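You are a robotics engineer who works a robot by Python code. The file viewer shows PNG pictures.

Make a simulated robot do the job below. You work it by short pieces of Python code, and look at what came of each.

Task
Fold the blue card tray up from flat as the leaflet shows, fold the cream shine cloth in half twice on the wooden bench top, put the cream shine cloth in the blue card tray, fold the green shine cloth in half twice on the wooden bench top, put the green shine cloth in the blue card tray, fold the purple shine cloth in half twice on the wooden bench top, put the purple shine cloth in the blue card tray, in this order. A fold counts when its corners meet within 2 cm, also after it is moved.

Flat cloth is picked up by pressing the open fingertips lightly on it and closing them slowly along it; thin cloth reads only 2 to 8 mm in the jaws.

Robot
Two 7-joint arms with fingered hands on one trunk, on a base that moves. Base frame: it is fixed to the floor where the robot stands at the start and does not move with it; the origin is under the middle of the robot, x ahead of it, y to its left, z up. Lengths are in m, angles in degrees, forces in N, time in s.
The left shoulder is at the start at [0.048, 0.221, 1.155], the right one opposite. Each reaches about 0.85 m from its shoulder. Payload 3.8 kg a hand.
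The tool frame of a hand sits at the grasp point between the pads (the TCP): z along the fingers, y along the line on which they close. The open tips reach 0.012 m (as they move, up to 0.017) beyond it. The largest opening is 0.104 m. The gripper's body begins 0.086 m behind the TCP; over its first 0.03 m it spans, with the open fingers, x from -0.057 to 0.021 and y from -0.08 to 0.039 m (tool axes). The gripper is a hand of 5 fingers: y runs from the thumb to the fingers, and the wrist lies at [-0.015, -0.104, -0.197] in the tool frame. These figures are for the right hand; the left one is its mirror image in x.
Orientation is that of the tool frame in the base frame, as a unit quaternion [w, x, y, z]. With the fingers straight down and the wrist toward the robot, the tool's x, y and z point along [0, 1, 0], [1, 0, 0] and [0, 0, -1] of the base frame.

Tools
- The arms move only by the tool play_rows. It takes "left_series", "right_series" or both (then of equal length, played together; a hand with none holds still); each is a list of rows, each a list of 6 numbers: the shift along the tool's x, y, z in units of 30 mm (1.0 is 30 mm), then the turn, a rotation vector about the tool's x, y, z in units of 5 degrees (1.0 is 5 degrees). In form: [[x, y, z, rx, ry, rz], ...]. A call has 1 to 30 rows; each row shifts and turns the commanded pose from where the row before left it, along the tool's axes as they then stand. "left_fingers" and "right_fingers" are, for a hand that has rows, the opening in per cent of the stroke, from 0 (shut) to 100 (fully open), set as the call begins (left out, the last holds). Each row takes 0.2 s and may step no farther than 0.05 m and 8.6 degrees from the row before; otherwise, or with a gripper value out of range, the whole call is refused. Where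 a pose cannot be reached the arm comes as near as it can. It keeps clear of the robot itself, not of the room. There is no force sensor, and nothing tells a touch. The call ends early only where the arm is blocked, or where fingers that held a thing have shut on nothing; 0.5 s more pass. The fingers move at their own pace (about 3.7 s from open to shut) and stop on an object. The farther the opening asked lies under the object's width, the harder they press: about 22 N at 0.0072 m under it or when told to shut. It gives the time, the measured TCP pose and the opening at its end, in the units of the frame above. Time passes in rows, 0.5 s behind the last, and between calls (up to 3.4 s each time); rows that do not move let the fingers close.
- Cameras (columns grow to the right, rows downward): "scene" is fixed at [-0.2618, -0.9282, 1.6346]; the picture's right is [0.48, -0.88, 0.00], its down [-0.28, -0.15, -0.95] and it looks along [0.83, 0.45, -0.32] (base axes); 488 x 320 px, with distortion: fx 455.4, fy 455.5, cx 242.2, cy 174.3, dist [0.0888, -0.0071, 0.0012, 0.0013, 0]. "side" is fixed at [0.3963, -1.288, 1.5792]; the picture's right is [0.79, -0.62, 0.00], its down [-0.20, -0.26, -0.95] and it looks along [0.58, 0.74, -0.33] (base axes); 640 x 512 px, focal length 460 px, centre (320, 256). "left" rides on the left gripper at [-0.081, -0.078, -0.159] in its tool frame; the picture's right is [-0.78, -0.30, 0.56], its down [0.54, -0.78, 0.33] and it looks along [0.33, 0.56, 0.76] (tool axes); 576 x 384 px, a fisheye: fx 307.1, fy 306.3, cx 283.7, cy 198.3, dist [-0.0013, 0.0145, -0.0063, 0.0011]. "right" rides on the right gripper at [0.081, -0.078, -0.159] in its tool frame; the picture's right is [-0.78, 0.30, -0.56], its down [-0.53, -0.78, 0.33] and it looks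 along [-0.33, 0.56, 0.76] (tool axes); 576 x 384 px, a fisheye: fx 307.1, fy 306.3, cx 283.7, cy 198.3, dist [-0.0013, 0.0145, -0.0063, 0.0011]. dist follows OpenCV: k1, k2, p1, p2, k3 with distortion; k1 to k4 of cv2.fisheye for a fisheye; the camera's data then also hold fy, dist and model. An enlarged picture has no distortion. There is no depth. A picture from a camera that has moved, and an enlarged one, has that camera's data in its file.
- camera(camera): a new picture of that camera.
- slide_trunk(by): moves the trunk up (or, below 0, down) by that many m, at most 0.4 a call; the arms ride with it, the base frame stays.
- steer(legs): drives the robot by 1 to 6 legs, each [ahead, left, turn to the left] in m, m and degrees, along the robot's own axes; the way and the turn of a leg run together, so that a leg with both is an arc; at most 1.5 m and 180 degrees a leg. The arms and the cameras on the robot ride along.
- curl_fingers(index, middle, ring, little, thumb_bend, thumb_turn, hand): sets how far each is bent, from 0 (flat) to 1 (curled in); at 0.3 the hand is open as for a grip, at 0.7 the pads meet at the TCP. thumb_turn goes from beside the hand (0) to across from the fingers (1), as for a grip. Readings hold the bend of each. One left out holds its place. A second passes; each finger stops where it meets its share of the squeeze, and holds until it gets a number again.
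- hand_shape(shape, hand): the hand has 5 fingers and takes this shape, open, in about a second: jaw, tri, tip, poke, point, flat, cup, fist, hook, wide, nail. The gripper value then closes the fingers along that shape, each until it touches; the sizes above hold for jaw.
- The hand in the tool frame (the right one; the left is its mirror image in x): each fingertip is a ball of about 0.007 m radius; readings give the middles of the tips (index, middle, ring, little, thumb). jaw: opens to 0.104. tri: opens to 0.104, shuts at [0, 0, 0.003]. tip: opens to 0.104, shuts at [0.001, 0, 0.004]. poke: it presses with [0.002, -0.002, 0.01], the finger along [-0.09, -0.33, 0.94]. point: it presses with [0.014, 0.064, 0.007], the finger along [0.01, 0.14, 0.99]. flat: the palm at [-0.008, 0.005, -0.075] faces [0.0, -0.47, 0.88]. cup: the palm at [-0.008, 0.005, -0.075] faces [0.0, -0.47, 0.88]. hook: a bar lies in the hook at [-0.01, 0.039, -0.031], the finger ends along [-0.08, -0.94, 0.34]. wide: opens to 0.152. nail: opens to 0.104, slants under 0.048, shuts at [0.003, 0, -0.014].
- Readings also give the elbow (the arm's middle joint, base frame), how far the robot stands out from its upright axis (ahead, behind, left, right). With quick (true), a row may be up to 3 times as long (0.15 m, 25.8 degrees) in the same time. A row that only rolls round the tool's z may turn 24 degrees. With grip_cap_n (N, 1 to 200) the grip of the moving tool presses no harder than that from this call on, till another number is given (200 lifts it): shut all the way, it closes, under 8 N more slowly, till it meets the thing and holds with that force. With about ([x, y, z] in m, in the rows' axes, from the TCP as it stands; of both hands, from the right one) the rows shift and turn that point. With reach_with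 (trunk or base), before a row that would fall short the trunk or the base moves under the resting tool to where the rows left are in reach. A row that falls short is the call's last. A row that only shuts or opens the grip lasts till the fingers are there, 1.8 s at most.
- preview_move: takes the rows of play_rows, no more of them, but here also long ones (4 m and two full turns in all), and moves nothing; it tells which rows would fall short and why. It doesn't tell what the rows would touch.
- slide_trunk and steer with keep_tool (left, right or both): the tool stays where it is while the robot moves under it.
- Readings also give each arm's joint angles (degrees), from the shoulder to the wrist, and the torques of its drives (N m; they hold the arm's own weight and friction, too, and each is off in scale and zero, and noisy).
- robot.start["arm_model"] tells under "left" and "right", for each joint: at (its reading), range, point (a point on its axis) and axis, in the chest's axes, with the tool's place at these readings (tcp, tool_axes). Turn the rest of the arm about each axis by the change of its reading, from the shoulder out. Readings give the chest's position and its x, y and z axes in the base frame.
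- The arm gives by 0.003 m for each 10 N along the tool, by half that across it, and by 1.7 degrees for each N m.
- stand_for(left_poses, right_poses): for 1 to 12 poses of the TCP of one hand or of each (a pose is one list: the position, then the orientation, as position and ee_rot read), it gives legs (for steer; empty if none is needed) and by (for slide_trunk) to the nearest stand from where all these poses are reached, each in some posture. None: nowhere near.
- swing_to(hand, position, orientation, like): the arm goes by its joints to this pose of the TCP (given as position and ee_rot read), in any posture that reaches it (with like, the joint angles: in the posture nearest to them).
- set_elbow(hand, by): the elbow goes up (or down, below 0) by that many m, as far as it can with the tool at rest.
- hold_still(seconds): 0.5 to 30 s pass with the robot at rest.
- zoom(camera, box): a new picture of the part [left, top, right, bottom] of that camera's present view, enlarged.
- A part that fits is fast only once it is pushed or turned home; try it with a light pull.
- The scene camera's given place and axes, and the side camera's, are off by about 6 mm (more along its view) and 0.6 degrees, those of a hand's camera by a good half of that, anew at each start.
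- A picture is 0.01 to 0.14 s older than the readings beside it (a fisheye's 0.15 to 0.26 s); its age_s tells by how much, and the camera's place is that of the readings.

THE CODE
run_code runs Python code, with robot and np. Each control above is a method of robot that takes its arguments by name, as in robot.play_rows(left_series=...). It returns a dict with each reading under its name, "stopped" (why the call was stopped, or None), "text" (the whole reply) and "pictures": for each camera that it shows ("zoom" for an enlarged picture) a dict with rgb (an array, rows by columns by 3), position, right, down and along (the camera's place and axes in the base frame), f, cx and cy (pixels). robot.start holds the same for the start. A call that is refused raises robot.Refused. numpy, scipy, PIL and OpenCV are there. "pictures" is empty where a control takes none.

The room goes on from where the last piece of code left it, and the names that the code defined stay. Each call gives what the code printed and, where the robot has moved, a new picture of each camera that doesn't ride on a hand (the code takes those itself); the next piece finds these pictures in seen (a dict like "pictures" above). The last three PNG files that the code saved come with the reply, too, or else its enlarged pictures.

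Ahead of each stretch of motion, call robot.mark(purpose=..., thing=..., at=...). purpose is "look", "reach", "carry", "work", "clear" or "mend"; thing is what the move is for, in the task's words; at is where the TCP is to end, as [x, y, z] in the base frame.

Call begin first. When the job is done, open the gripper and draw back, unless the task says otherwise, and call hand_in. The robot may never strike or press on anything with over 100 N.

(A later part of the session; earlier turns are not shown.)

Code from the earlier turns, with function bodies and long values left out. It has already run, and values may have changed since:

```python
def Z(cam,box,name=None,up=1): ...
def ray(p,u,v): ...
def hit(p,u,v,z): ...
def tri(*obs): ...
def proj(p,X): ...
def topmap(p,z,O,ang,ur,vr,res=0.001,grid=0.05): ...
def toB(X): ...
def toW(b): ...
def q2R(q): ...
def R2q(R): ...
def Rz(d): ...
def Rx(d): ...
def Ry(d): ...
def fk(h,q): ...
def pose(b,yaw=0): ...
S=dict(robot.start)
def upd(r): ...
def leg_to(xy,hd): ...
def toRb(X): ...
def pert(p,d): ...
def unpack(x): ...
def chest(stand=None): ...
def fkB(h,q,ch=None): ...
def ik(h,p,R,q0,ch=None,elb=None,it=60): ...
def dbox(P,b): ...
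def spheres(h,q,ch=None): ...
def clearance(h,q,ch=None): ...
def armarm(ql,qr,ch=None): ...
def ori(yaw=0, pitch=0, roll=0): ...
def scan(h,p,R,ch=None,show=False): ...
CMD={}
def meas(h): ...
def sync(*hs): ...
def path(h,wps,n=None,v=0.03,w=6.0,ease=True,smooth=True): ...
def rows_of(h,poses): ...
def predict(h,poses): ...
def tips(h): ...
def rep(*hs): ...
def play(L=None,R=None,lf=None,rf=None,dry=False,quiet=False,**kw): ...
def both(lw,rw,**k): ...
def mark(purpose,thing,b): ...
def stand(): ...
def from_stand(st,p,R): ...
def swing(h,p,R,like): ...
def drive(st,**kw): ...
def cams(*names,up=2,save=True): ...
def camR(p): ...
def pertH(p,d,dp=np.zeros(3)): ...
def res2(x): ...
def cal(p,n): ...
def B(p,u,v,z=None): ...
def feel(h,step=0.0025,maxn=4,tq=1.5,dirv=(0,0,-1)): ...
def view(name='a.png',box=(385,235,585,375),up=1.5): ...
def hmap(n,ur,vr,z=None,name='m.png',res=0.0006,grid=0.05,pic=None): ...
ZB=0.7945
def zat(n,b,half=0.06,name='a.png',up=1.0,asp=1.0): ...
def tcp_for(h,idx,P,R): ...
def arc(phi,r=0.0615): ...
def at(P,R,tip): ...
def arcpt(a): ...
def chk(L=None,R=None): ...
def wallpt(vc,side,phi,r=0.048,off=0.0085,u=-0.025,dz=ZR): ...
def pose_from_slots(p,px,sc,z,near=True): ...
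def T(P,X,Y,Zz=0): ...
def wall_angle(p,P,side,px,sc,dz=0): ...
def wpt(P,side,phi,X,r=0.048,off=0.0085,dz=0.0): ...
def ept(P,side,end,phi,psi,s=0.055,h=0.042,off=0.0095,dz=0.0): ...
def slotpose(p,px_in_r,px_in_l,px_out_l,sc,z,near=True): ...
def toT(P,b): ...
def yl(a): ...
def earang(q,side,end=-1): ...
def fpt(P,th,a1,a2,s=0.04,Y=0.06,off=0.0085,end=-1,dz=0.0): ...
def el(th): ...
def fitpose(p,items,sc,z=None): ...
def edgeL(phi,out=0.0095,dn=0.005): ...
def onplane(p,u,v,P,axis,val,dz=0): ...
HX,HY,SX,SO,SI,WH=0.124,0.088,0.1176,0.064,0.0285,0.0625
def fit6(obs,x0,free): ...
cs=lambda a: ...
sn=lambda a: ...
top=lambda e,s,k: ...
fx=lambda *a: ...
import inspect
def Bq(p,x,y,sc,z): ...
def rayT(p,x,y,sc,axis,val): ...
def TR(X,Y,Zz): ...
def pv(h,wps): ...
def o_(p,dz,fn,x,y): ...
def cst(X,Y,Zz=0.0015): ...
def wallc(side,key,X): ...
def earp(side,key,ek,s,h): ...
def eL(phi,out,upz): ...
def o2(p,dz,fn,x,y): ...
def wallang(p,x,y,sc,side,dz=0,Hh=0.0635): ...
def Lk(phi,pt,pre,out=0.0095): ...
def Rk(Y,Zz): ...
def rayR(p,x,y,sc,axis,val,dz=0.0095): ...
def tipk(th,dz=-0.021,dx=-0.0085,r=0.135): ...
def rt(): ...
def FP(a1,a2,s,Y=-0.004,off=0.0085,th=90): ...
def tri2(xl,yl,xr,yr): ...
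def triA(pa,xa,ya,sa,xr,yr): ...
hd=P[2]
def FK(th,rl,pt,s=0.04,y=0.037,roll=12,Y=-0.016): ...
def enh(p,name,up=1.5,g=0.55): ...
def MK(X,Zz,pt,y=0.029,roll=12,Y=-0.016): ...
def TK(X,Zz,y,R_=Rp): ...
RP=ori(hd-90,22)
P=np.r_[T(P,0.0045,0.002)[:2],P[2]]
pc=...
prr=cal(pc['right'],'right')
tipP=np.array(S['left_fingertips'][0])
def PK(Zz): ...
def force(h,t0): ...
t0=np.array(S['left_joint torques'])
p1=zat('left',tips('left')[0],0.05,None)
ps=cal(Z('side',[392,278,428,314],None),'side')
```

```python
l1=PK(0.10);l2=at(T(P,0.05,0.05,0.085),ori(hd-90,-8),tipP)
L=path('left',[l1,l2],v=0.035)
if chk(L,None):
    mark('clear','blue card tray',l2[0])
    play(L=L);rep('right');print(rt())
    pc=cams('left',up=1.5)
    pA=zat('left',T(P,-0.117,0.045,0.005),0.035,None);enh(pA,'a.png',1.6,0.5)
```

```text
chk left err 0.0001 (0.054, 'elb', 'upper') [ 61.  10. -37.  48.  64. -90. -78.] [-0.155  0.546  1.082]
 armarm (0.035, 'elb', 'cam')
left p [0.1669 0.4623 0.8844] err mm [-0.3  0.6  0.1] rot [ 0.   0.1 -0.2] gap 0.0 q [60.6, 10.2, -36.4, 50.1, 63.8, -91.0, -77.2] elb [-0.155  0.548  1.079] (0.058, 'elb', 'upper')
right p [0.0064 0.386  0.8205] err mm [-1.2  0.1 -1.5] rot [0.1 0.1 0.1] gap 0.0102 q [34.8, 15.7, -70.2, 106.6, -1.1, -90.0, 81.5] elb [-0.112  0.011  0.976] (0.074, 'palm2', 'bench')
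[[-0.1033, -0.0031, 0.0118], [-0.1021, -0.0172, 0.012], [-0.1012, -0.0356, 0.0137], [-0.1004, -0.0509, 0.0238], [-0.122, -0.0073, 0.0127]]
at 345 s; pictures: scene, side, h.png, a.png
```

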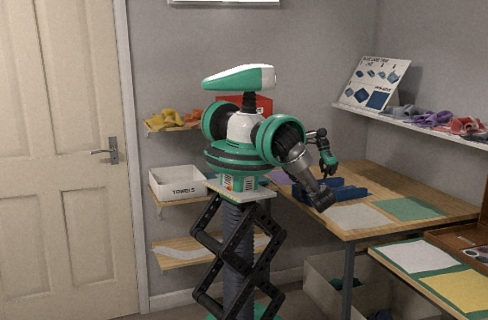

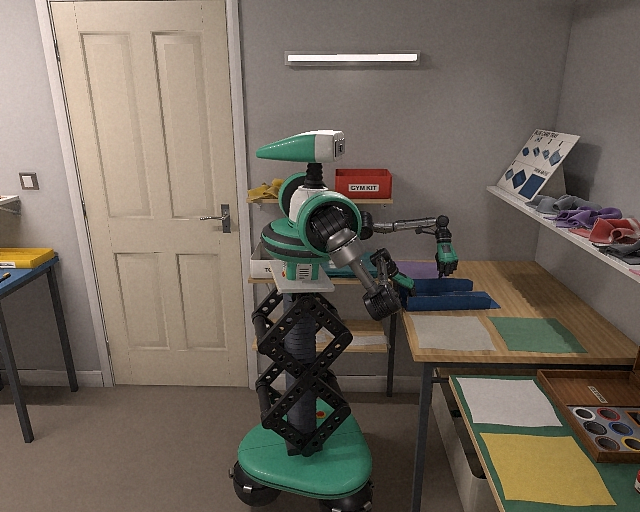

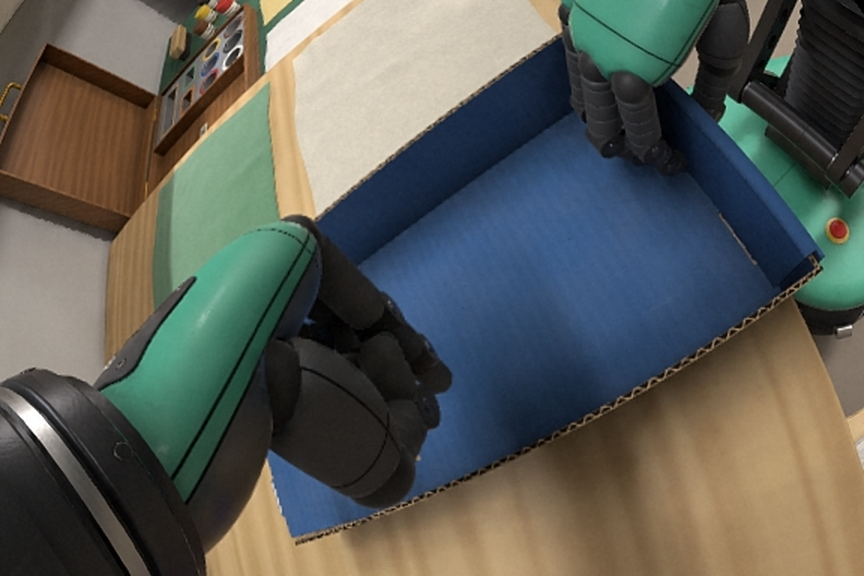

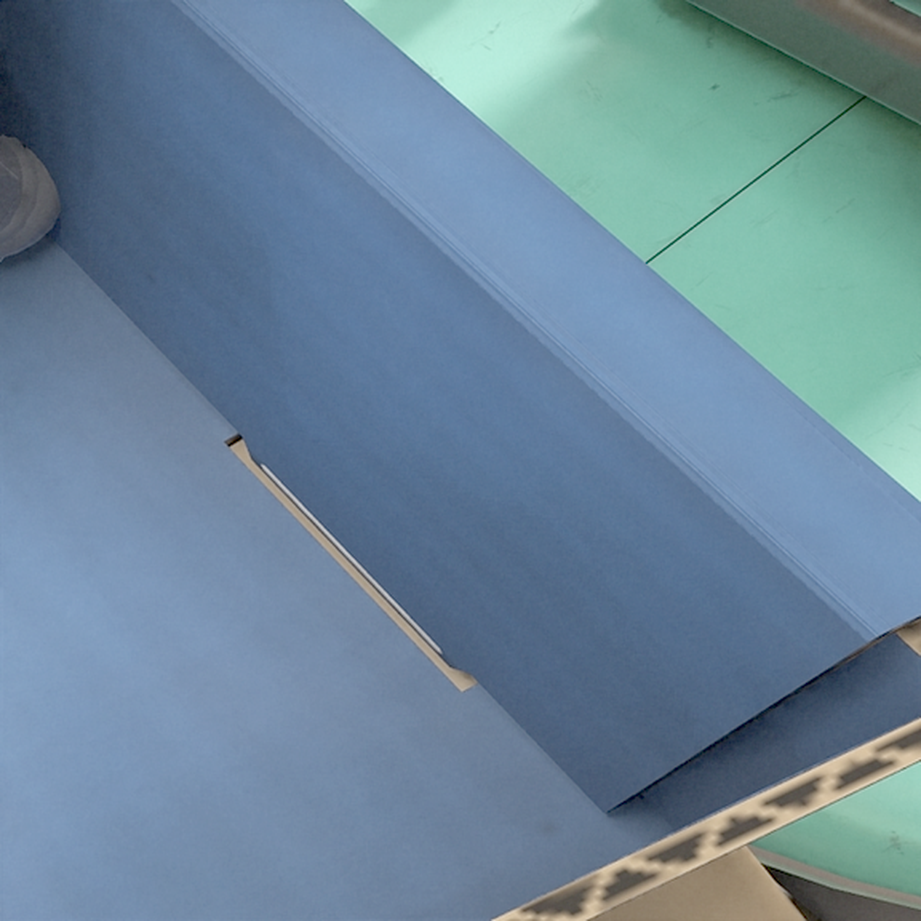

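```python
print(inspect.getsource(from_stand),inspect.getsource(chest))
p0,R0_=CMD['right']
r1=(p0+[0.004,0,0.035],R0_);r2=(p0+[0.012,-0.02,0.085],ori(hd+8,0,8))
R=[(p0,R0_)]*3+path('right',[r1,r2],v=0.025)
if chk(None,R):
    mark('clear','blue card tray',r2[0])
    play(R=R,rf=40)
    pc=cams('left',up=1.5)
    pA=zat('left',T(P,-0.117,0.0,0.015),0.085,None);enh(pA,'a.png',1.7,0.5)
```

```text
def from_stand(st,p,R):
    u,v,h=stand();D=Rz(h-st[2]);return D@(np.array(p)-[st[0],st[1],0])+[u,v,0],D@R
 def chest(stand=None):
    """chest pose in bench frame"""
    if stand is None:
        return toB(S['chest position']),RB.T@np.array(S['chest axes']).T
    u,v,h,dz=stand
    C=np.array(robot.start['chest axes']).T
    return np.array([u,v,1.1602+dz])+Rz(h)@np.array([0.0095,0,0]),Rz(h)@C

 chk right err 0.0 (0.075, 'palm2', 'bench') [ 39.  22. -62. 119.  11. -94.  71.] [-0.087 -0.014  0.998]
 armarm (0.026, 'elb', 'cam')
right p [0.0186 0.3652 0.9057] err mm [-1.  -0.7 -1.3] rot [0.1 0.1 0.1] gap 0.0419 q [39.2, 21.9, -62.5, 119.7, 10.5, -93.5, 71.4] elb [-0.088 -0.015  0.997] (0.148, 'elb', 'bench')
at 348 s; pictures: scene, side, h.png, a.png
```

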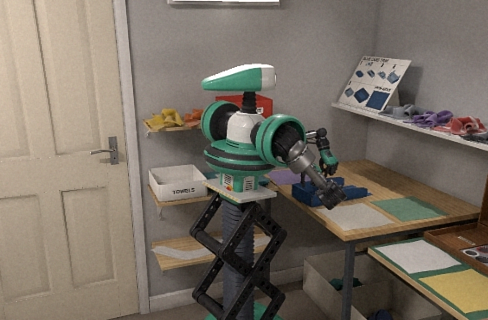

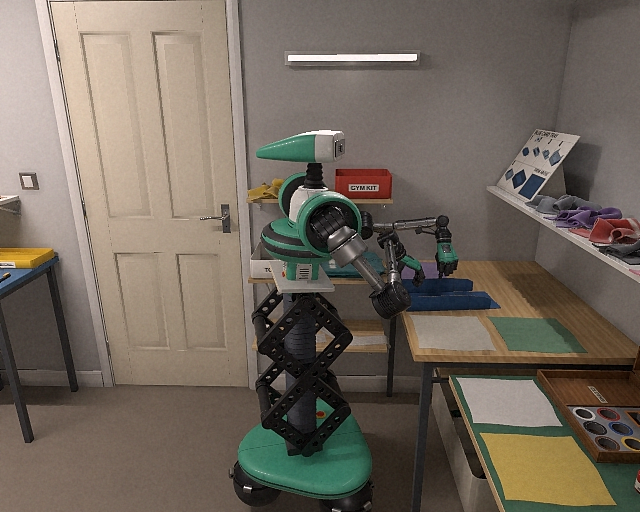

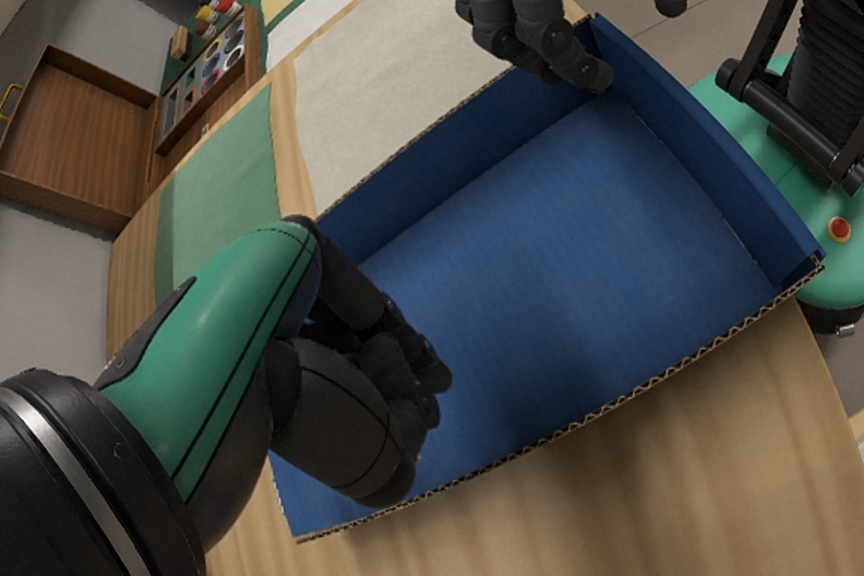

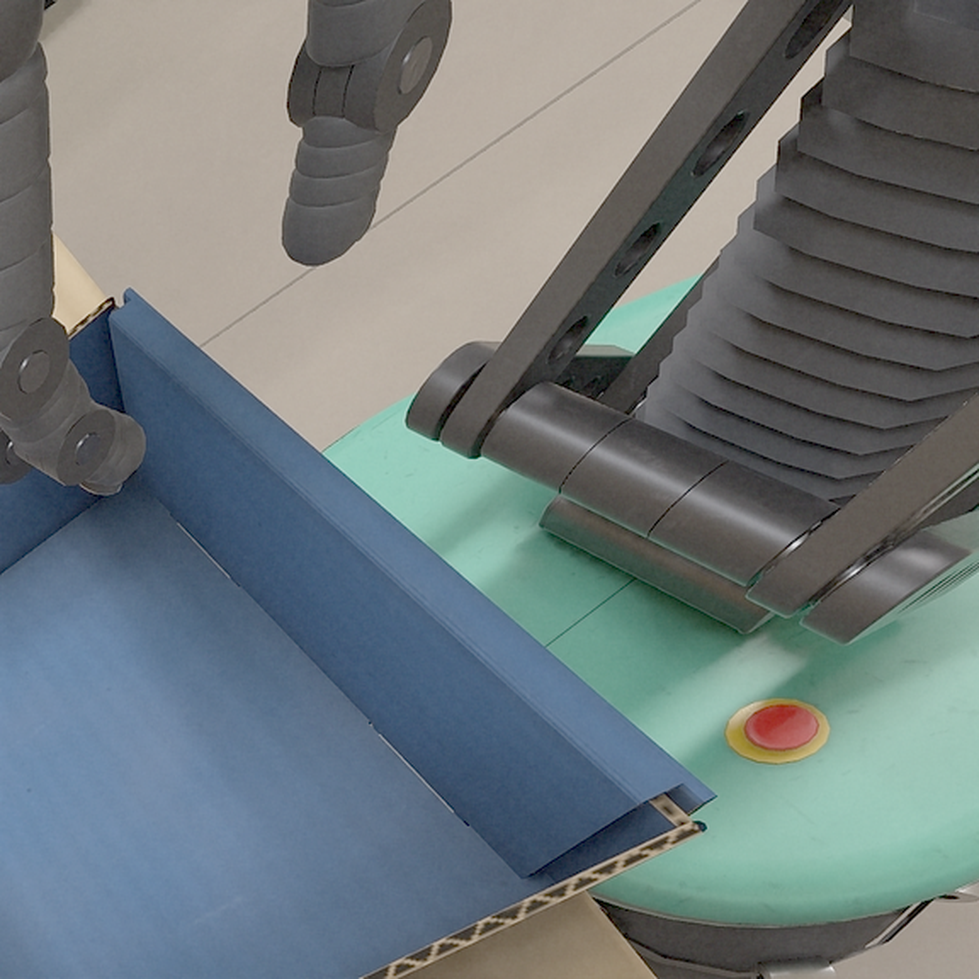

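```python
obs=[(pA,0,cst(-SX+0.002,Y),np.array(xy)/1.7) for Y,xy in((SI,(370,725)),(SO,(468,825)),(-SO,(178,522)),(-SI,(236,583)))]
ps=cal(Z('side',[440,270,520,326],'a.png',1.5),'side')
par=fit6(obs,dict(u=P[0],v=P[1],z=0.0005,hd=P[2],pitch=0,roll=0),['u','v','hd']);P=np.array([par['u'],par['v'],par['hd']]);hd=P[2]
def simpath(h,st,wps,q0,p0=None):
    ch=chest((*st,0.061));q=np.array(q0,float);pp,RR,_,_=fkB(h,q,ch);keep=CMD[h];CMD[h]=(pp,RR);out=[]
    for w in wps:
        ps_=path(h,[w],ease=False);em=0;wc=(9,)
        for p,R_ in ps_:
            q,e,er,pts=ik(h,p,R_,q,ch,it=15);em=max(em,e);c=clearance(h,q,ch);wc=min(wc,c)
        CMD[h]=w;out.append((q.copy(),round(em,4),wc,pts[3].round(2)))
    CMD[h]=keep;return out
tipW=np.array([0.0006,-0.0834,-0.0157])
for st in[(-0.26,0.25,5),(-0.26,0.27,0),(-0.28,0.25,10)]:
    print(st)
    wl=[at(T(P,0.18,0.115,0.04),ori(hd-45,10),tipP),at(T(P,0.09,0.035,0.04),ori(hd-45,10),tipP),at(T(P,0.18,-0.115,0.04),ori(hd-30,10),tipP),
        at(T(P,0.27,0.0,0.02),ori(hd,0),tipW),at(T(P,0.135,0.0,0.11),ori(hd,0),(0,-0.04,0.003)),at(T(P,0.119,0,0.013),ori(hd,0),(0,0,0.003))]
    ol=simpath('left',st,wl,S['left_joint angles'])
    wr=[at(TR(0.0,-0.09,0.10),ori(hd+90,0),(0,0,0)),at(TR(0.0,-0.09,0.03),ori(hd+90,0),(0,0,0))]
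    orr=simpath('right',st,wr,S['right_joint angles'])
    for o in ol: print('  L',o[0].round(0),*o[1:],armarm(o[0],orr[-1][0],chest((*st,0.061))))
    for o in orr: print('  R',o[0].round(0),*o[1:])
```

```text
{'u': 0.1239, 'v': 0.4071, 'z': 0.0005, 'hd': 5.544, 'pitch': 0.0, 'roll': 0.0} res mm [ 0.2 -0.3 -0.2  0.3 -2.  -2.   1.9  2. ]
(-0.26, 0.25, 5)
  L [ 27.  31. -10.  84.  64. -63. -44.] 0.0 (0.063, 'elb', 'upper') [-0.13  0.63  0.99] (0.168, 'cam', 'palm2')
  L [ 10.  31. -12. 109.  52. -61. -27.] 0.0 (0.056, 'elb', 'shirts') [-0.2   0.62  0.96] (0.083, 'palm2', 'palm2')
  L [ 28.   5. -26.  90.  16. -59.  -2.] 0.0 (0.059, 'elb', 'shirts') [-0.1   0.5   0.95] (-0.029, 'cam', 'wr2')
  L [ 75.  -7. -19.   5.   5. -36.  15.] 0.0174 (0.061, 'palm2', 'bench') [0.05 0.46 1.13] (0.121, 'fore', 'palm2')
  L [ 42. -22. -99.   3. -46. 114.  35.] 1.1297 (-0.065, 'elb', 'upper') [-0.08  0.35  1.  ] (0.065, 'fore', 'palm2')
  L [  97.   38. -125.  105. -147.   52.  -81.] 0.4964 (-0.045, 'elb', 'upper') [-0.    0.66  1.2 ] (-0.013, 'cam', 'palm')
  R [ 58.  33. -65. 109.  75. -67. -27.] 0.0 (0.119, 'elb', 'bench') [ 0.03 -0.08  1.06]
  R [ 52.  32. -69. 103.  72. -60. -33.] 0.0 (0.091, 'palm2', 'bench') [ 0.01 -0.08  1.04]
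(-0.26, 0.27, 0)
  L [ 20.  34.  -6.  91.  63. -61. -39.] 0.0 (0.061, 'elb', 'brk') [-0.13  0.65  0.98] (0.168, 'cam', 'palm2')
  L [  4.  32.  -7. 114.  49. -59. -23.] 0.0 (0.051, 'elb', 'shirts') [-0.2   0.64  0.97] (0.083, 'palm2', 'palm2')
  L [ 25.   7. -24.  94.  13. -60.   1.] 0.0 (0.049, 'elb', 'shirts') [-0.1   0.51  0.95] (-0.029, 'cam', 'wr2')
  L [ 70.  -3. -14.  13.   1. -39.  17.] 0.0001 (0.056, 'palm2', 'bench') [0.06 0.47 1.11] (0.123, 'fore', 'palm2')
  L [ 28.   7. -15. 106.  -1. -88.  20.] 0.0 (0.071, 'palm2', 'bench') [-0.08  0.52  0.95] (0.067, 'cam', 'wr2')
  L [ 11.   9. -17. 109.  -5. -76.  25.] 0.0 (0.064, 'elb', 'shirts') [-0.16  0.53  0.93] (-0.013, 'cam', 'palm')
  R [ 59.  30. -66. 106.  77. -68. -31.] 0.0 (0.127, 'elb', 'bench') [ 0.   -0.07  1.06]
  R [ 54.  29. -70. 100.  74. -62. -37.] 0.0 (0.091, 'palm2', 'bench') [-0.01 -0.07  1.04]
(-0.28, 0.25, 10)
  L [ 38.  24. -17.  73.  62. -63. -48.] 0.0 (0.053, 'elb', 'upper') [-0.13  0.61  1.  ] (0.168, 'cam', 'palm2')
  L [ 21.  26. -19. 101.  51. -62. -30.] 0.0 (0.061, 'elb', 'shirts') [-0.2   0.61  0.96] (0.083, 'palm2', 'palm2')
  L [ 35.   0. -31.  79.  18. -56.  -4.] 0.0 (0.068, 'elb', 'shirts') [-0.11  0.49  0.97] (-0.029, 'cam', 'wr2')
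  L [142. -22. -97.   3.  -5.  96. 120.] 0.8058 (0.068, 'palm2', 'bench') [-0.06  0.37  1.4 ] (0.248, 'elb', 'sh')
  L [ -65.  -22. -145.    3. -161. -114.  171.] 1.1848 (-0.046, 'wr2', 'bench') [-0.5   0.31  1.16] (0.24, 'elb', 'sh')
  L [  45.  -22. -146.    3. -155.  -54.  171.] 1.0749 (-0.046, 'wr2', 'bench') [-0.11  0.38  0.99] (0.071, 'fore', 'palm2')
  R [ 56.  38. -62. 109.  76. -66. -27.] 0.0 (0.116, 'elb', 'bench') [ 0.03 -0.08  1.07]
  R [ 51.  37. -66. 103.  73. -59. -33.] 0.0 (0.091, 'palm2', 'bench') [ 0.01 -0.08  1.04]
at 348 s; pictures: a.png
```

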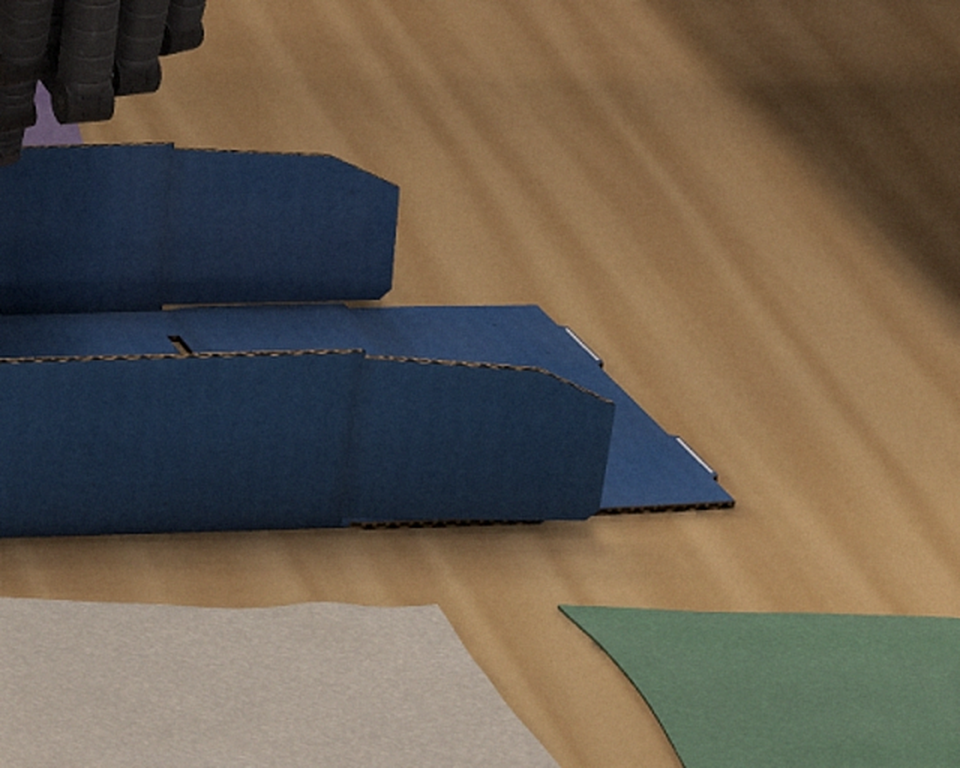

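```python
Pn=np.r_[T(P,-0.06,0)[:2],P[2]]
def TRn(X,Y,Zz): return T(Pn,X,Y,Zz+0.0095)
for st in[(-0.275,0.27,0),(-0.29,0.27,0)]:
    print(st);ch=chest((*st,0.061))
    RE=ori(hd-90,12)
    wl=[at(ept(Pn,1,1,86,0)+[0,0.015,0.04],RE,tipP)]+[at(ept(Pn,1,1,86,a),RE,tipP) for a in(0,60,125)]+[at(ept(Pn,-1,1,86,a),RE,tipP) for a in(0,60,125)]+[
        at(T(Pn,0.28,0.0,0.09),ori(hd,0,-12),tipW),at(T(Pn,0.28,0.0,0.015),ori(hd,0,-12),tipW),at(T(Pn,0.135,0.0,0.11),ori(hd,0,-15),(0,-0.04,0.003)),at(T(Pn,0.075,0.0,0.075),ori(hd,-15,-15),(0,-0.03,0.003)),at(T(Pn,0.119,0,0.013),ori(hd,0,-10),(0,0,0.003))]
    ol=simpath('left',st,wl,S['left_joint angles'])
    RRp=ori(hd+90,10)
    wr=[at(TR(-0.03,-0.09,0.10),RRp,(0,0,0)),at(TR(-0.03,-0.09,0.035),RRp,(0,0,0)),at(TRn(-0.03,-0.09,0.035),RRp,(0,0,0)),at(TRn(-0.03,-0.09,0.07),RRp,(0,0,0))]
    orr=simpath('right',st,wr,S['right_joint angles'])
    for o in ol: print('  L',o[0].round(0),*o[1:],armarm(o[0],orr[-2][0],ch))
    for o in orr: print('  R',o[0].round(0),*o[1:])
    print(pv('right',[from_stand(st,*w) for w in wr])[:200]);print(pv('left',[from_stand(st,*w) for w in wl])[:200])
```

```text
(-0.275, 0.27, 0)
  L [ 35.  36. -10.  76.  86. -93. -79.] 0.0 (0.037, 'elb', 'brk') [-0.09  0.66  1.02] (0.237, 'palm2', 'palm2')
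  L [ 33.  33. -12.  73.  84. -89. -82.] 0.0 (0.044, 'elb', 'brk') [-0.09  0.65  1.01] (0.222, 'palm2', 'palm2')
  L [ 30.  31. -14.  83.  82. -86. -75.] 0.0 (0.059, 'elb', 'brk') [-0.1   0.64  0.99] (0.173, 'palm2', 'palm2')
  L [ 17.  35. -10.  98.  82. -83. -70.] 0.0 (0.063, 'elb', 'shirts') [-0.16  0.65  0.98] (0.125, 'palm2', 'palm2')
  L [ 39.  16. -25.  76.  71. -78. -66.] 0.0 (0.063, 'elb', 'shirts') [-0.06  0.56  0.99] (0.106, 'cam', 'palm2')
  L [ 33.  23. -21.  84.  75. -80. -67.] 0.0 (0.083, 'elb', 'shirts') [-0.08  0.6   0.98] (0.124, 'palm2', 'palm2')
  L [ 21.  28. -19. 100.  75. -79. -62.] 0.0 (0.06, 'elb', 'shirts') [-0.14  0.62  0.97] (0.073, 'palm2', 'palm2')
  L [ 51.   8. -16.  61.  17. -63.  19.] 0.0 (0.062, 'elb', 'shirts') [-0.01  0.53  1.02] (0.121, 'elb', 'palm2')
  L [ 50.   6. -17.  48.  17. -50.  17.] 0.0 (0.046, 'palm2', 'bench') [-0.01  0.52  1.02] (0.112, 'elb', 'palm2')
  L [ 18.  17. -12. 117.  17. -83.  31.] 0.0 (0.06, 'elb', 'shirts') [-0.15  0.57  0.94] (0.135, 'cam', 'palm2')
  L [ 12.  16. -11. 119.  21. -94.  33.] 0.0 (0.054, 'elb', 'shirts') [-0.17  0.57  0.94] (0.104, 'cam', 'palm2')
  L [  2.  18. -17. 118.   6. -70.  33.] 0.0 (0.049, 'elb', 'shirts') [-0.22  0.57  0.93] (0.024, 'cam', 'palm2')
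  R [ 57.  37. -68. 110.  85. -56. -37.] 0.0 (0.133, 'elb', 'bench') [-0.03 -0.11  1.06]
  R [ 52.  36. -70. 104.  84. -51. -45.] 0.0 (0.095, 'palm2', 'bench') [-0.04 -0.1   1.04]
  R [ 48.  42. -73. 116.  76. -48. -37.] 0.0 (0.095, 'palm2', 'bench') [-0.07 -0.12  1.04]
  R [ 50.  43. -71. 120.  77. -51. -33.] 0.0 (0.113, 'palm2', 'bench') [-0.06 -0.13  1.05]
every row is in reach | right fingertips at the last pose, as now bent (base frame): [[1.629, -0.125, 0.875], [1.645, -0.131, 0.875], [1.66, -0.136, 0.879], [1.675, -0.142, 0.892], [1.616, -0.179, 0.8
every row is in reach | left fingertips at the last pose, as now bent (base frame): [[1.797, -0.123, 0.809], [1.8, -0.103, 0.856], [1.803, -0.086, 0.861], [1.805, -0.073, 0.866], [1.795, -0.118, 0.853
(-0.29, 0.27, 0)
  L [ 39.  35. -11.  71.  85. -93. -80.] 0.0 (0.036, 'elb', 'upper') [-0.09  0.65  1.02] (0.237, 'palm2', 'palm2')
  L [ 37.  32. -13.  68.  83. -89. -84.] 0.0 (0.042, 'elb', 'upper') [-0.09  0.64  1.01] (0.222, 'palm2', 'palm2')
  L [ 33.  30. -15.  78.  81. -86. -76.] 0.0 (0.058, 'elb', 'upper') [-0.11  0.63  1.  ] (0.173, 'palm2', 'palm2')
  L [ 20.  34. -11.  95.  82. -84. -71.] 0.0 (0.065, 'elb', 'shirts') [-0.16  0.65  0.98] (0.125, 'palm2', 'palm2')
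  L [ 41.  15. -26.  71.  71. -78. -68.] 0.0 (0.066, 'elb', 'shirts') [-0.06  0.55  0.99] (0.106, 'cam', 'palm2')
  L [ 36.  22. -22.  80.  74. -81. -68.] 0.0 (0.091, 'elb', 'shirts') [-0.09  0.59  0.99] (0.124, 'palm2', 'palm2')
  L [ 24.  27. -19.  96.  75. -80. -63.] 0.0 (0.065, 'elb', 'shirts') [-0.14  0.61  0.97] (0.073, 'palm2', 'palm2')
  L [ 55.   8. -17.  54.  18. -60.  19.] 0.0 (0.066, 'elb', 'shirts') [-0.01  0.52  1.04] (0.124, 'elb', 'palm2')
  L [ 55.   5. -17.  39.  19. -47.  15.] 0.0001 (0.046, 'palm2', 'bench') [-0.01  0.51  1.04] (0.114, 'elb', 'palm2')
  L [ 20.  17. -13. 114.  17. -82.  31.] 0.0001 (0.06, 'palm2', 'bench') [-0.15  0.57  0.95] (0.135, 'cam', 'palm2')
  L [ 15.  17. -12. 116.  21. -93.  33.] 0.0 (0.057, 'elb', 'shirts') [-0.18  0.57  0.94] (0.104, 'cam', 'palm2')
  L [  5.  19. -17. 116.   7. -70.  34.] 0.0 (0.05, 'elb', 'shirts') [-0.22  0.58  0.94] (0.024, 'cam', 'palm2')
  R [ 57.  36. -67. 107.  87. -58. -40.] 0.0 (0.134, 'palm2', 'bench') [-0.04 -0.1   1.06]
  R [ 52.  34. -69. 101.  85. -53. -47.] 0.0 (0.095, 'palm2', 'bench') [-0.05 -0.09  1.04]
  R [ 48.  40. -72. 113.  78. -49. -39.] 0.0 (0.095, 'palm2', 'bench') [-0.08 -0.12  1.04]
  R [ 51.  41. -70. 117.  79. -52. -35.] 0.0 (0.113, 'palm2', 'bench') [-0.07 -0.12  1.05]
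every row is in reach | right fingertips at the last pose, as now bent (base frame): [[1.643, -0.132, 0.875], [1.659, -0.137, 0.875], [1.674, -0.143, 0.879], [1.689, -0.148, 0.892], [1.629, -0.185, 0.
every row is in reach | left fingertips at the last pose, as now bent (base frame): [[1.811, -0.13, 0.809], [1.813, -0.11, 0.856], [1.816, -0.092, 0.861], [1.819, -0.079, 0.866], [1.808, -0.125, 0.853
at 348 s; pictures: scene, side
```

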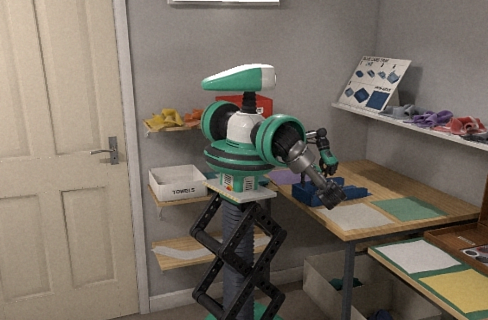

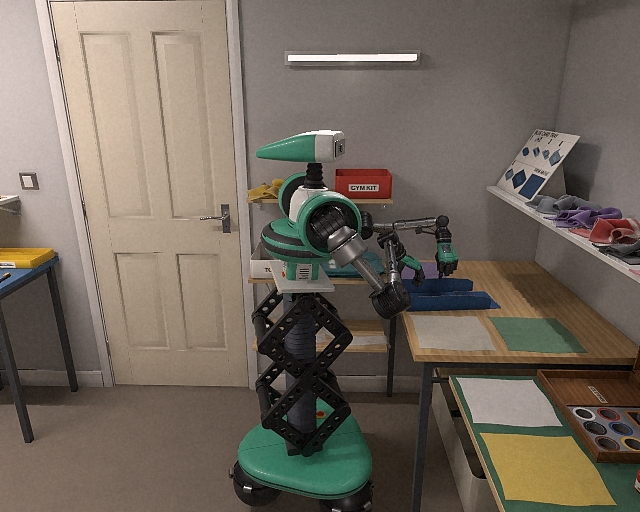

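```python
RRp=ori(hd+90,10)
mark('reach','blue card tray',TR(-0.03,-0.09,0.035))
drive((-0.285,0.27,0));rep()
pc=cams(up=1.5)
```

```text
leg [  0.086   0.031 -14.977] None stand [-0.287  0.268  1.077]
left p [0.2905 0.3639 0.8838] err mm [0. 0. 0.] rot [0. 0. 0.] gap 0.0 q [60.5, 10.3, -36.4, 50.3, 63.8, -91.0, -77.2] elb [-0.001  0.528  1.078] (0.079, 'elb', 'upper')
right p [0.1225 0.307  0.905 ] err mm [0. 0. 0.] rot [0. 0. 0.] gap 0.0419 q [39.2, 21.8, -62.5, 119.6, 10.4, -93.6, 71.4] elb [-0.076 -0.034  0.997] (0.142, 'elb', 'bench')
at 350 s; pictures: scene, side, h.png
```

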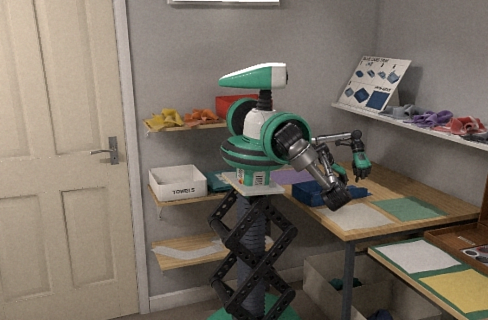

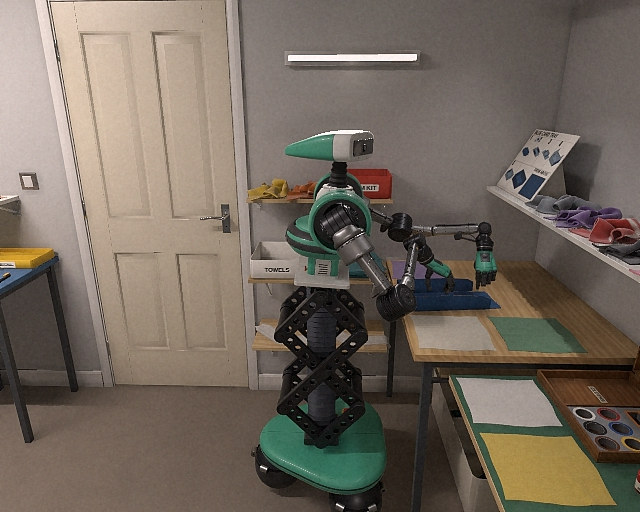

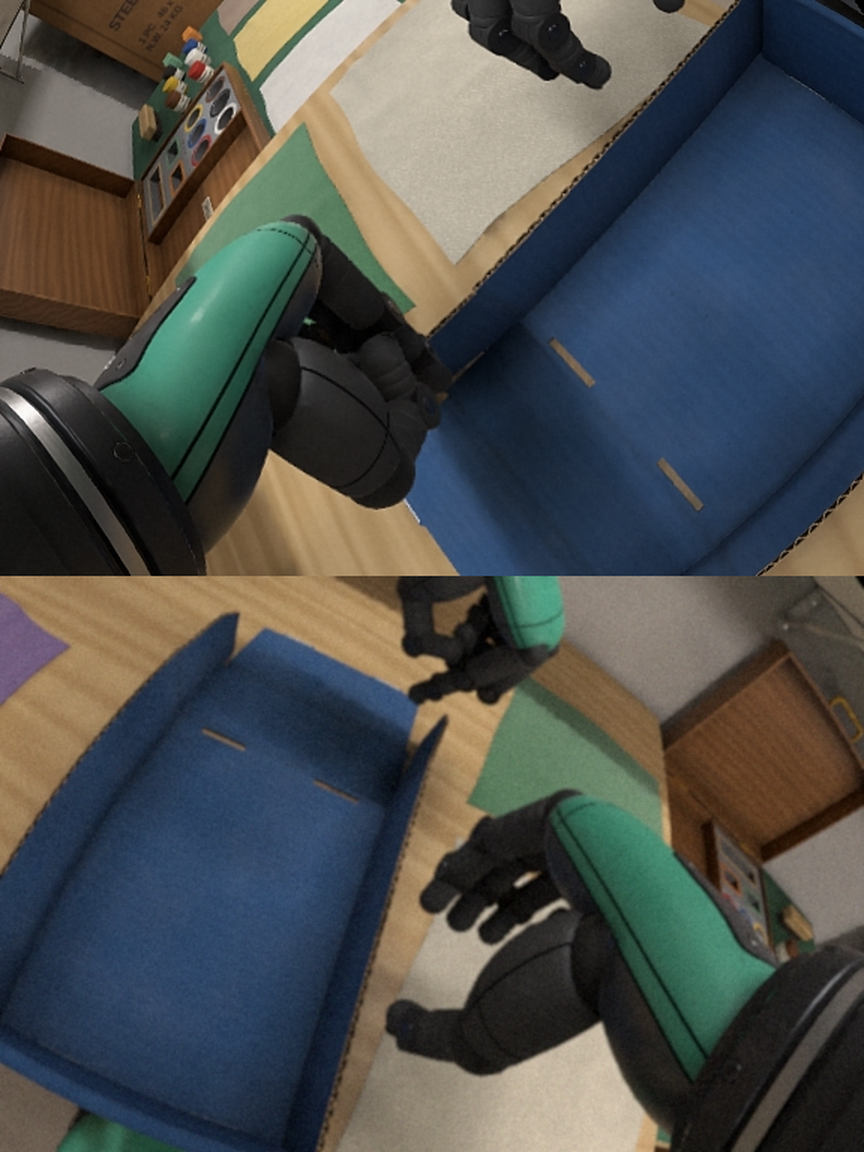

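```python
pl=cal(pc['left'],'left');prr=cal(pc['right'],'right')
def o15(p,dz,fn,x,y): return (p,dz,fn,np.array([x,y])/1.5)
oL=[o15(pl,0,cst(SX,-SO),552,341),o15(pl,0,cst(SX,-SI),591,384),o15(pl,0,cst(SX,SI),662,461),o15(pl,0,cst(SX,SO),700,508),o15(pl,0,cst(-SX+.002,-SO),795,79),o15(pl,0,cst(-SX+.002,-SI),828,102)]
oR=[o15(prr,.0095,cst(SX,SO),203,155),o15(prr,.0095,cst(SX,SI),245,172),o15(prr,.0095,cst(SX,-SI),314,206),o15(prr,.0095,cst(SX,-SO),358,224)]
x0=dict(u=P[0],v=P[1],z=0.0005,hd=P[2],pitch=0,roll=0)
par=fit6(oL,x0,['u','v','hd','z']);P=np.array([par['u'],par['v'],par['hd']]);hd=P[2];parR=fit6(oR,dict(par),['u','v'])
print([wallang(prr,x,y,1.5,-1,0.0095) for x,y in((322,574),(375,364),(412,234))],[wallang(pl,x,y,1.5,-1) for x,y in((740,3),(600,152),(440,322))],wallang(pl,800,532,1.5,1))
RRp=ori(hd+90,8);RE=ori(hd-90,12)
r1=at(TR(-0.025,-0.095,0.095),RRp,(0,0,0));r2=at(TR(-0.028,-0.089,0.036),RRp,(0,0,0))
R=path('right',[r1,r2],v=0.03,w=7.5)
L=path('left',[at(ept(P,-1,1,85,0,off=0.022)+[0,0,0.045],RE,tipP)],n=len(R)-4)
print(chk(L,R),len(R))
```

```text
{'u': 0.1246, 'v': 0.4107, 'z': 0.0002, 'hd': 5.11, 'pitch': 0.0, 'roll': 0.0} res mm [ 0.4 -1.3  1.2 -0.1 -1.   0.   0.4  0.9 -4.9 -2.4  4.   3. ]
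{'u': 0.1251, 'v': 0.4099, 'z': 0.0002, 'hd': 5.11, 'pitch': 0.0, 'roll': 0.0} res mm [-0.8 -2.  -0.6 -0.   0.6 -0.4  0.9  2. ]
[(array([-0.1018, -0.0943,  0.0632]), np.float64(84.3)), (array([ 0.0001, -0.0904,  0.0635]), np.float64(87.8)), (array([ 0.0828, -0.0883,  0.0635]), np.float64(89.7))] [(array([-0.0954, -0.0922,  0.0634]), np.float64(86.2)), (array([ 0.0328, -0.0929,  0.0633]), np.float64(85.6)), (array([ 0.147 , -0.0913,  0.0634]), np.float64(87.0))] (array([0.0874, 0.0884, 0.0635]), np.float64(89.6))
 chk left err 0.0001 (0.079, 'elb', 'upper') [ 57.   7. -26.  45.  72. -79. -76.] [-0.006  0.516  1.064]
 chk right err 0.0 (0.097, 'palm2', 'bench') [ 51.  33. -71.  98.  84. -53. -45.] [-0.05  -0.083  1.048]
 armarm (0.059, 'elb', 'cam')
True 17
at 350 s; pictures: none, as the robot has not moved
```

```python
mark('reach','blue card tray',r2[0])
play(L=L,R=R,rf=35,quiet=True)
play(R=[CMD['right']]*6,rf=0,grip_cap_n=22);print(rt(),S['right_bend'])
pc=cams(up=1.5)
```

```text
right p [0.1039 0.3192 0.8418] err mm [-0.7 -0.4  0.3] rot [0.2 0.1 0. ] gap 0.0 q [50.4, 32.5, -70.0, 98.4, 83.8, -53.7, -45.0] elb [-0.053 -0.083  1.045] (0.097, 'palm2', 'bench')
[[-0.0326, -0.0842, 0.0325], [-0.0164, -0.0865, 0.0342], [-0.0017, -0.0873, 0.0369], [0.0136, -0.0899, 0.05], [-0.0293, -0.0984, 0.0332]] [0.7, 0.71, 0.71, 0.72, 0.68, 1.0]
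at 356 s; pictures: scene, side, h.png
```

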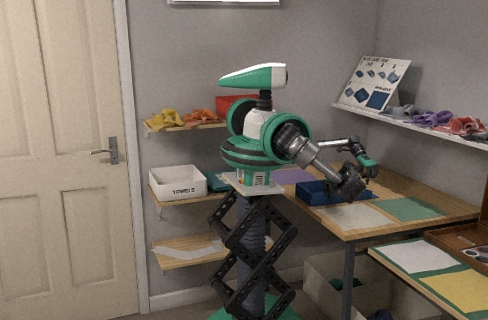

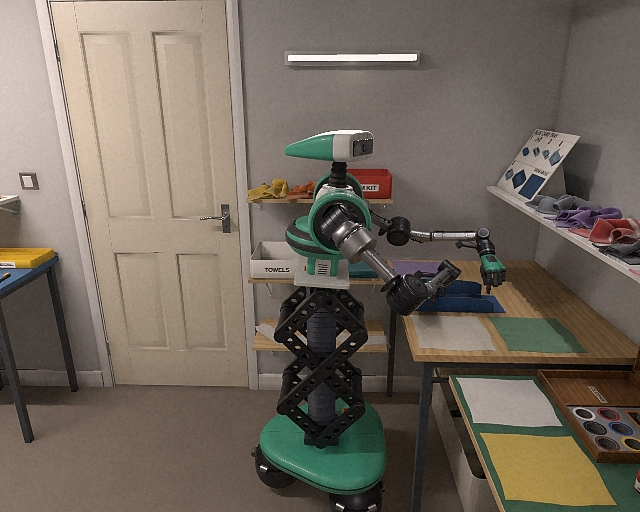

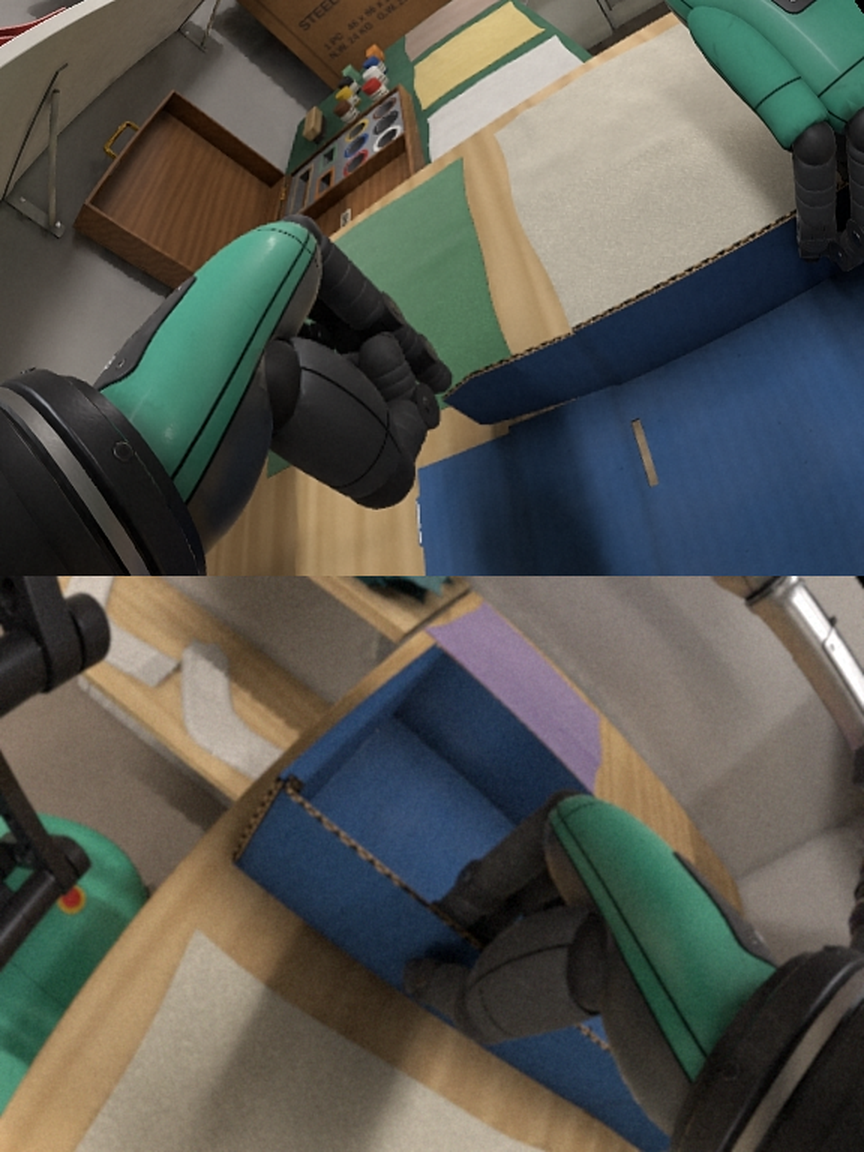

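```python
pl=cal(pc['left'],'left');prr=cal(pc['right'],'right')
oL=[o15(pl,0,cst(SX,-SO),636,420),o15(pl,0,cst(SX,-SI),654,485),o15(pl,0,cst(0.259,-0.0835),419,469),o15(pl,0,cst(0.188,-0.0895),509,428)]
par=fit6(oL,dict(u=P[0],v=P[1],z=0.0005,hd=P[2],pitch=0,roll=0),['u','v','hd']);P=np.array([par['u'],par['v'],par['hd']]);hd=P[2]
print([wallang(pl,x,y,1.5,-1) for x,y in((795,214),(570,335),(445,398))],rt(),toT(P,B(prr,236/1.5,(862-576)/1.5,ZB+0.0095)).round(4))
```

```text
{'u': 0.1344, 'v': 0.4004, 'z': 0.0005, 'hd': -1.806, 'pitch': 0.0, 'roll': 0.0} res mm [ 0.6  0.5  1.5  0.  -3.3  0.1  0.6 -1.1]
[(array([ 0.0119, -0.0908,  0.0634]), np.float64(87.4)), (array([ 0.1251, -0.0896,  0.0635]), np.float64(88.5)), (array([ 0.1918, -0.0862,  0.0635]), np.float64(91.6))] [[-0.0323, -0.0775, 0.0325], [-0.0159, -0.0778, 0.0342], [-0.0012, -0.0768, 0.0369], [0.0142, -0.0776, 0.05], [-0.0273, -0.0911, 0.0332]] [-0.1134 -0.0791  0.008 ]
at 356 s; pictures: none, as the robot has not moved
```

```python
def carry(h,P0,P1,dz=0.0):
    p,R_=CMD[h];D=Rz(P1[2]-P0[2]);return (D@(p-[P0[0],P0[1],0])+[P1[0],P1[1],dz],D@R_)
Pn=np.array([0.070,0.408,2.0]);RE=ori(Pn[2]-90,12)
R=path('right',[carry('right',P,Pn)],n=6)
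L=path('left',[at(ept(Pn,-1,1,88,0,off=0.024)+[0,0,0.04],RE,tipP)],n=6)
L+=[at(ept(Pn,-1,1,88,0,off=o)+[0,0,z_],RE,tipP) for o,z_ in((0.023,0.022),(0.02,0.006),(0.015,0.0))]
L+=[at(ept(Pn,-1,1,88,a,s=0.052),RE,tipP) for a in(6,22,40,58,76,94,110,122,126)]
if chk(L,R):
    mark('work','blue card tray',L[-1][0])
    play(L=L,R=R);P=Pn;hd=P[2]
    pc=cams(up=1.5);view('a.png',(390,255,510,335),1.5)
```

```text
chk left err 0.0001 (0.077, 'elb', 'shirts') [ 26.  24. -21.  88.  75. -83. -69.] [-0.13   0.601  0.977]
 chk right err 0.0 (0.097, 'palm2', 'bench') [ 48.  35. -73. 108.  79. -53. -41.] [-0.066 -0.096  1.041]
 armarm (0.064, 'palm2', 'palm2')
left p [0.175  0.37   0.8438] err mm [-0.6 -0.2  0.8] rot [-0.3 -0.1  0. ] gap 0.0 q [25.7, 23.8, -20.5, 88.7, 75.3, -82.7, -68.6] elb [-0.131  0.601  0.976] (0.077, 'elb', 'shirts')
right p [0.045  0.3254 0.8417] err mm [-0.7  0.   0.2] rot [ 0.2  0.  -0.2] gap 0.0 q [47.4, 35.5, -72.2, 108.4, 79.0, -52.9, -40.7] elb [-0.067 -0.096  1.04 ] (0.097, 'palm2', 'bench')
at 361 s; pictures: scene, side, h.png, a.png
```

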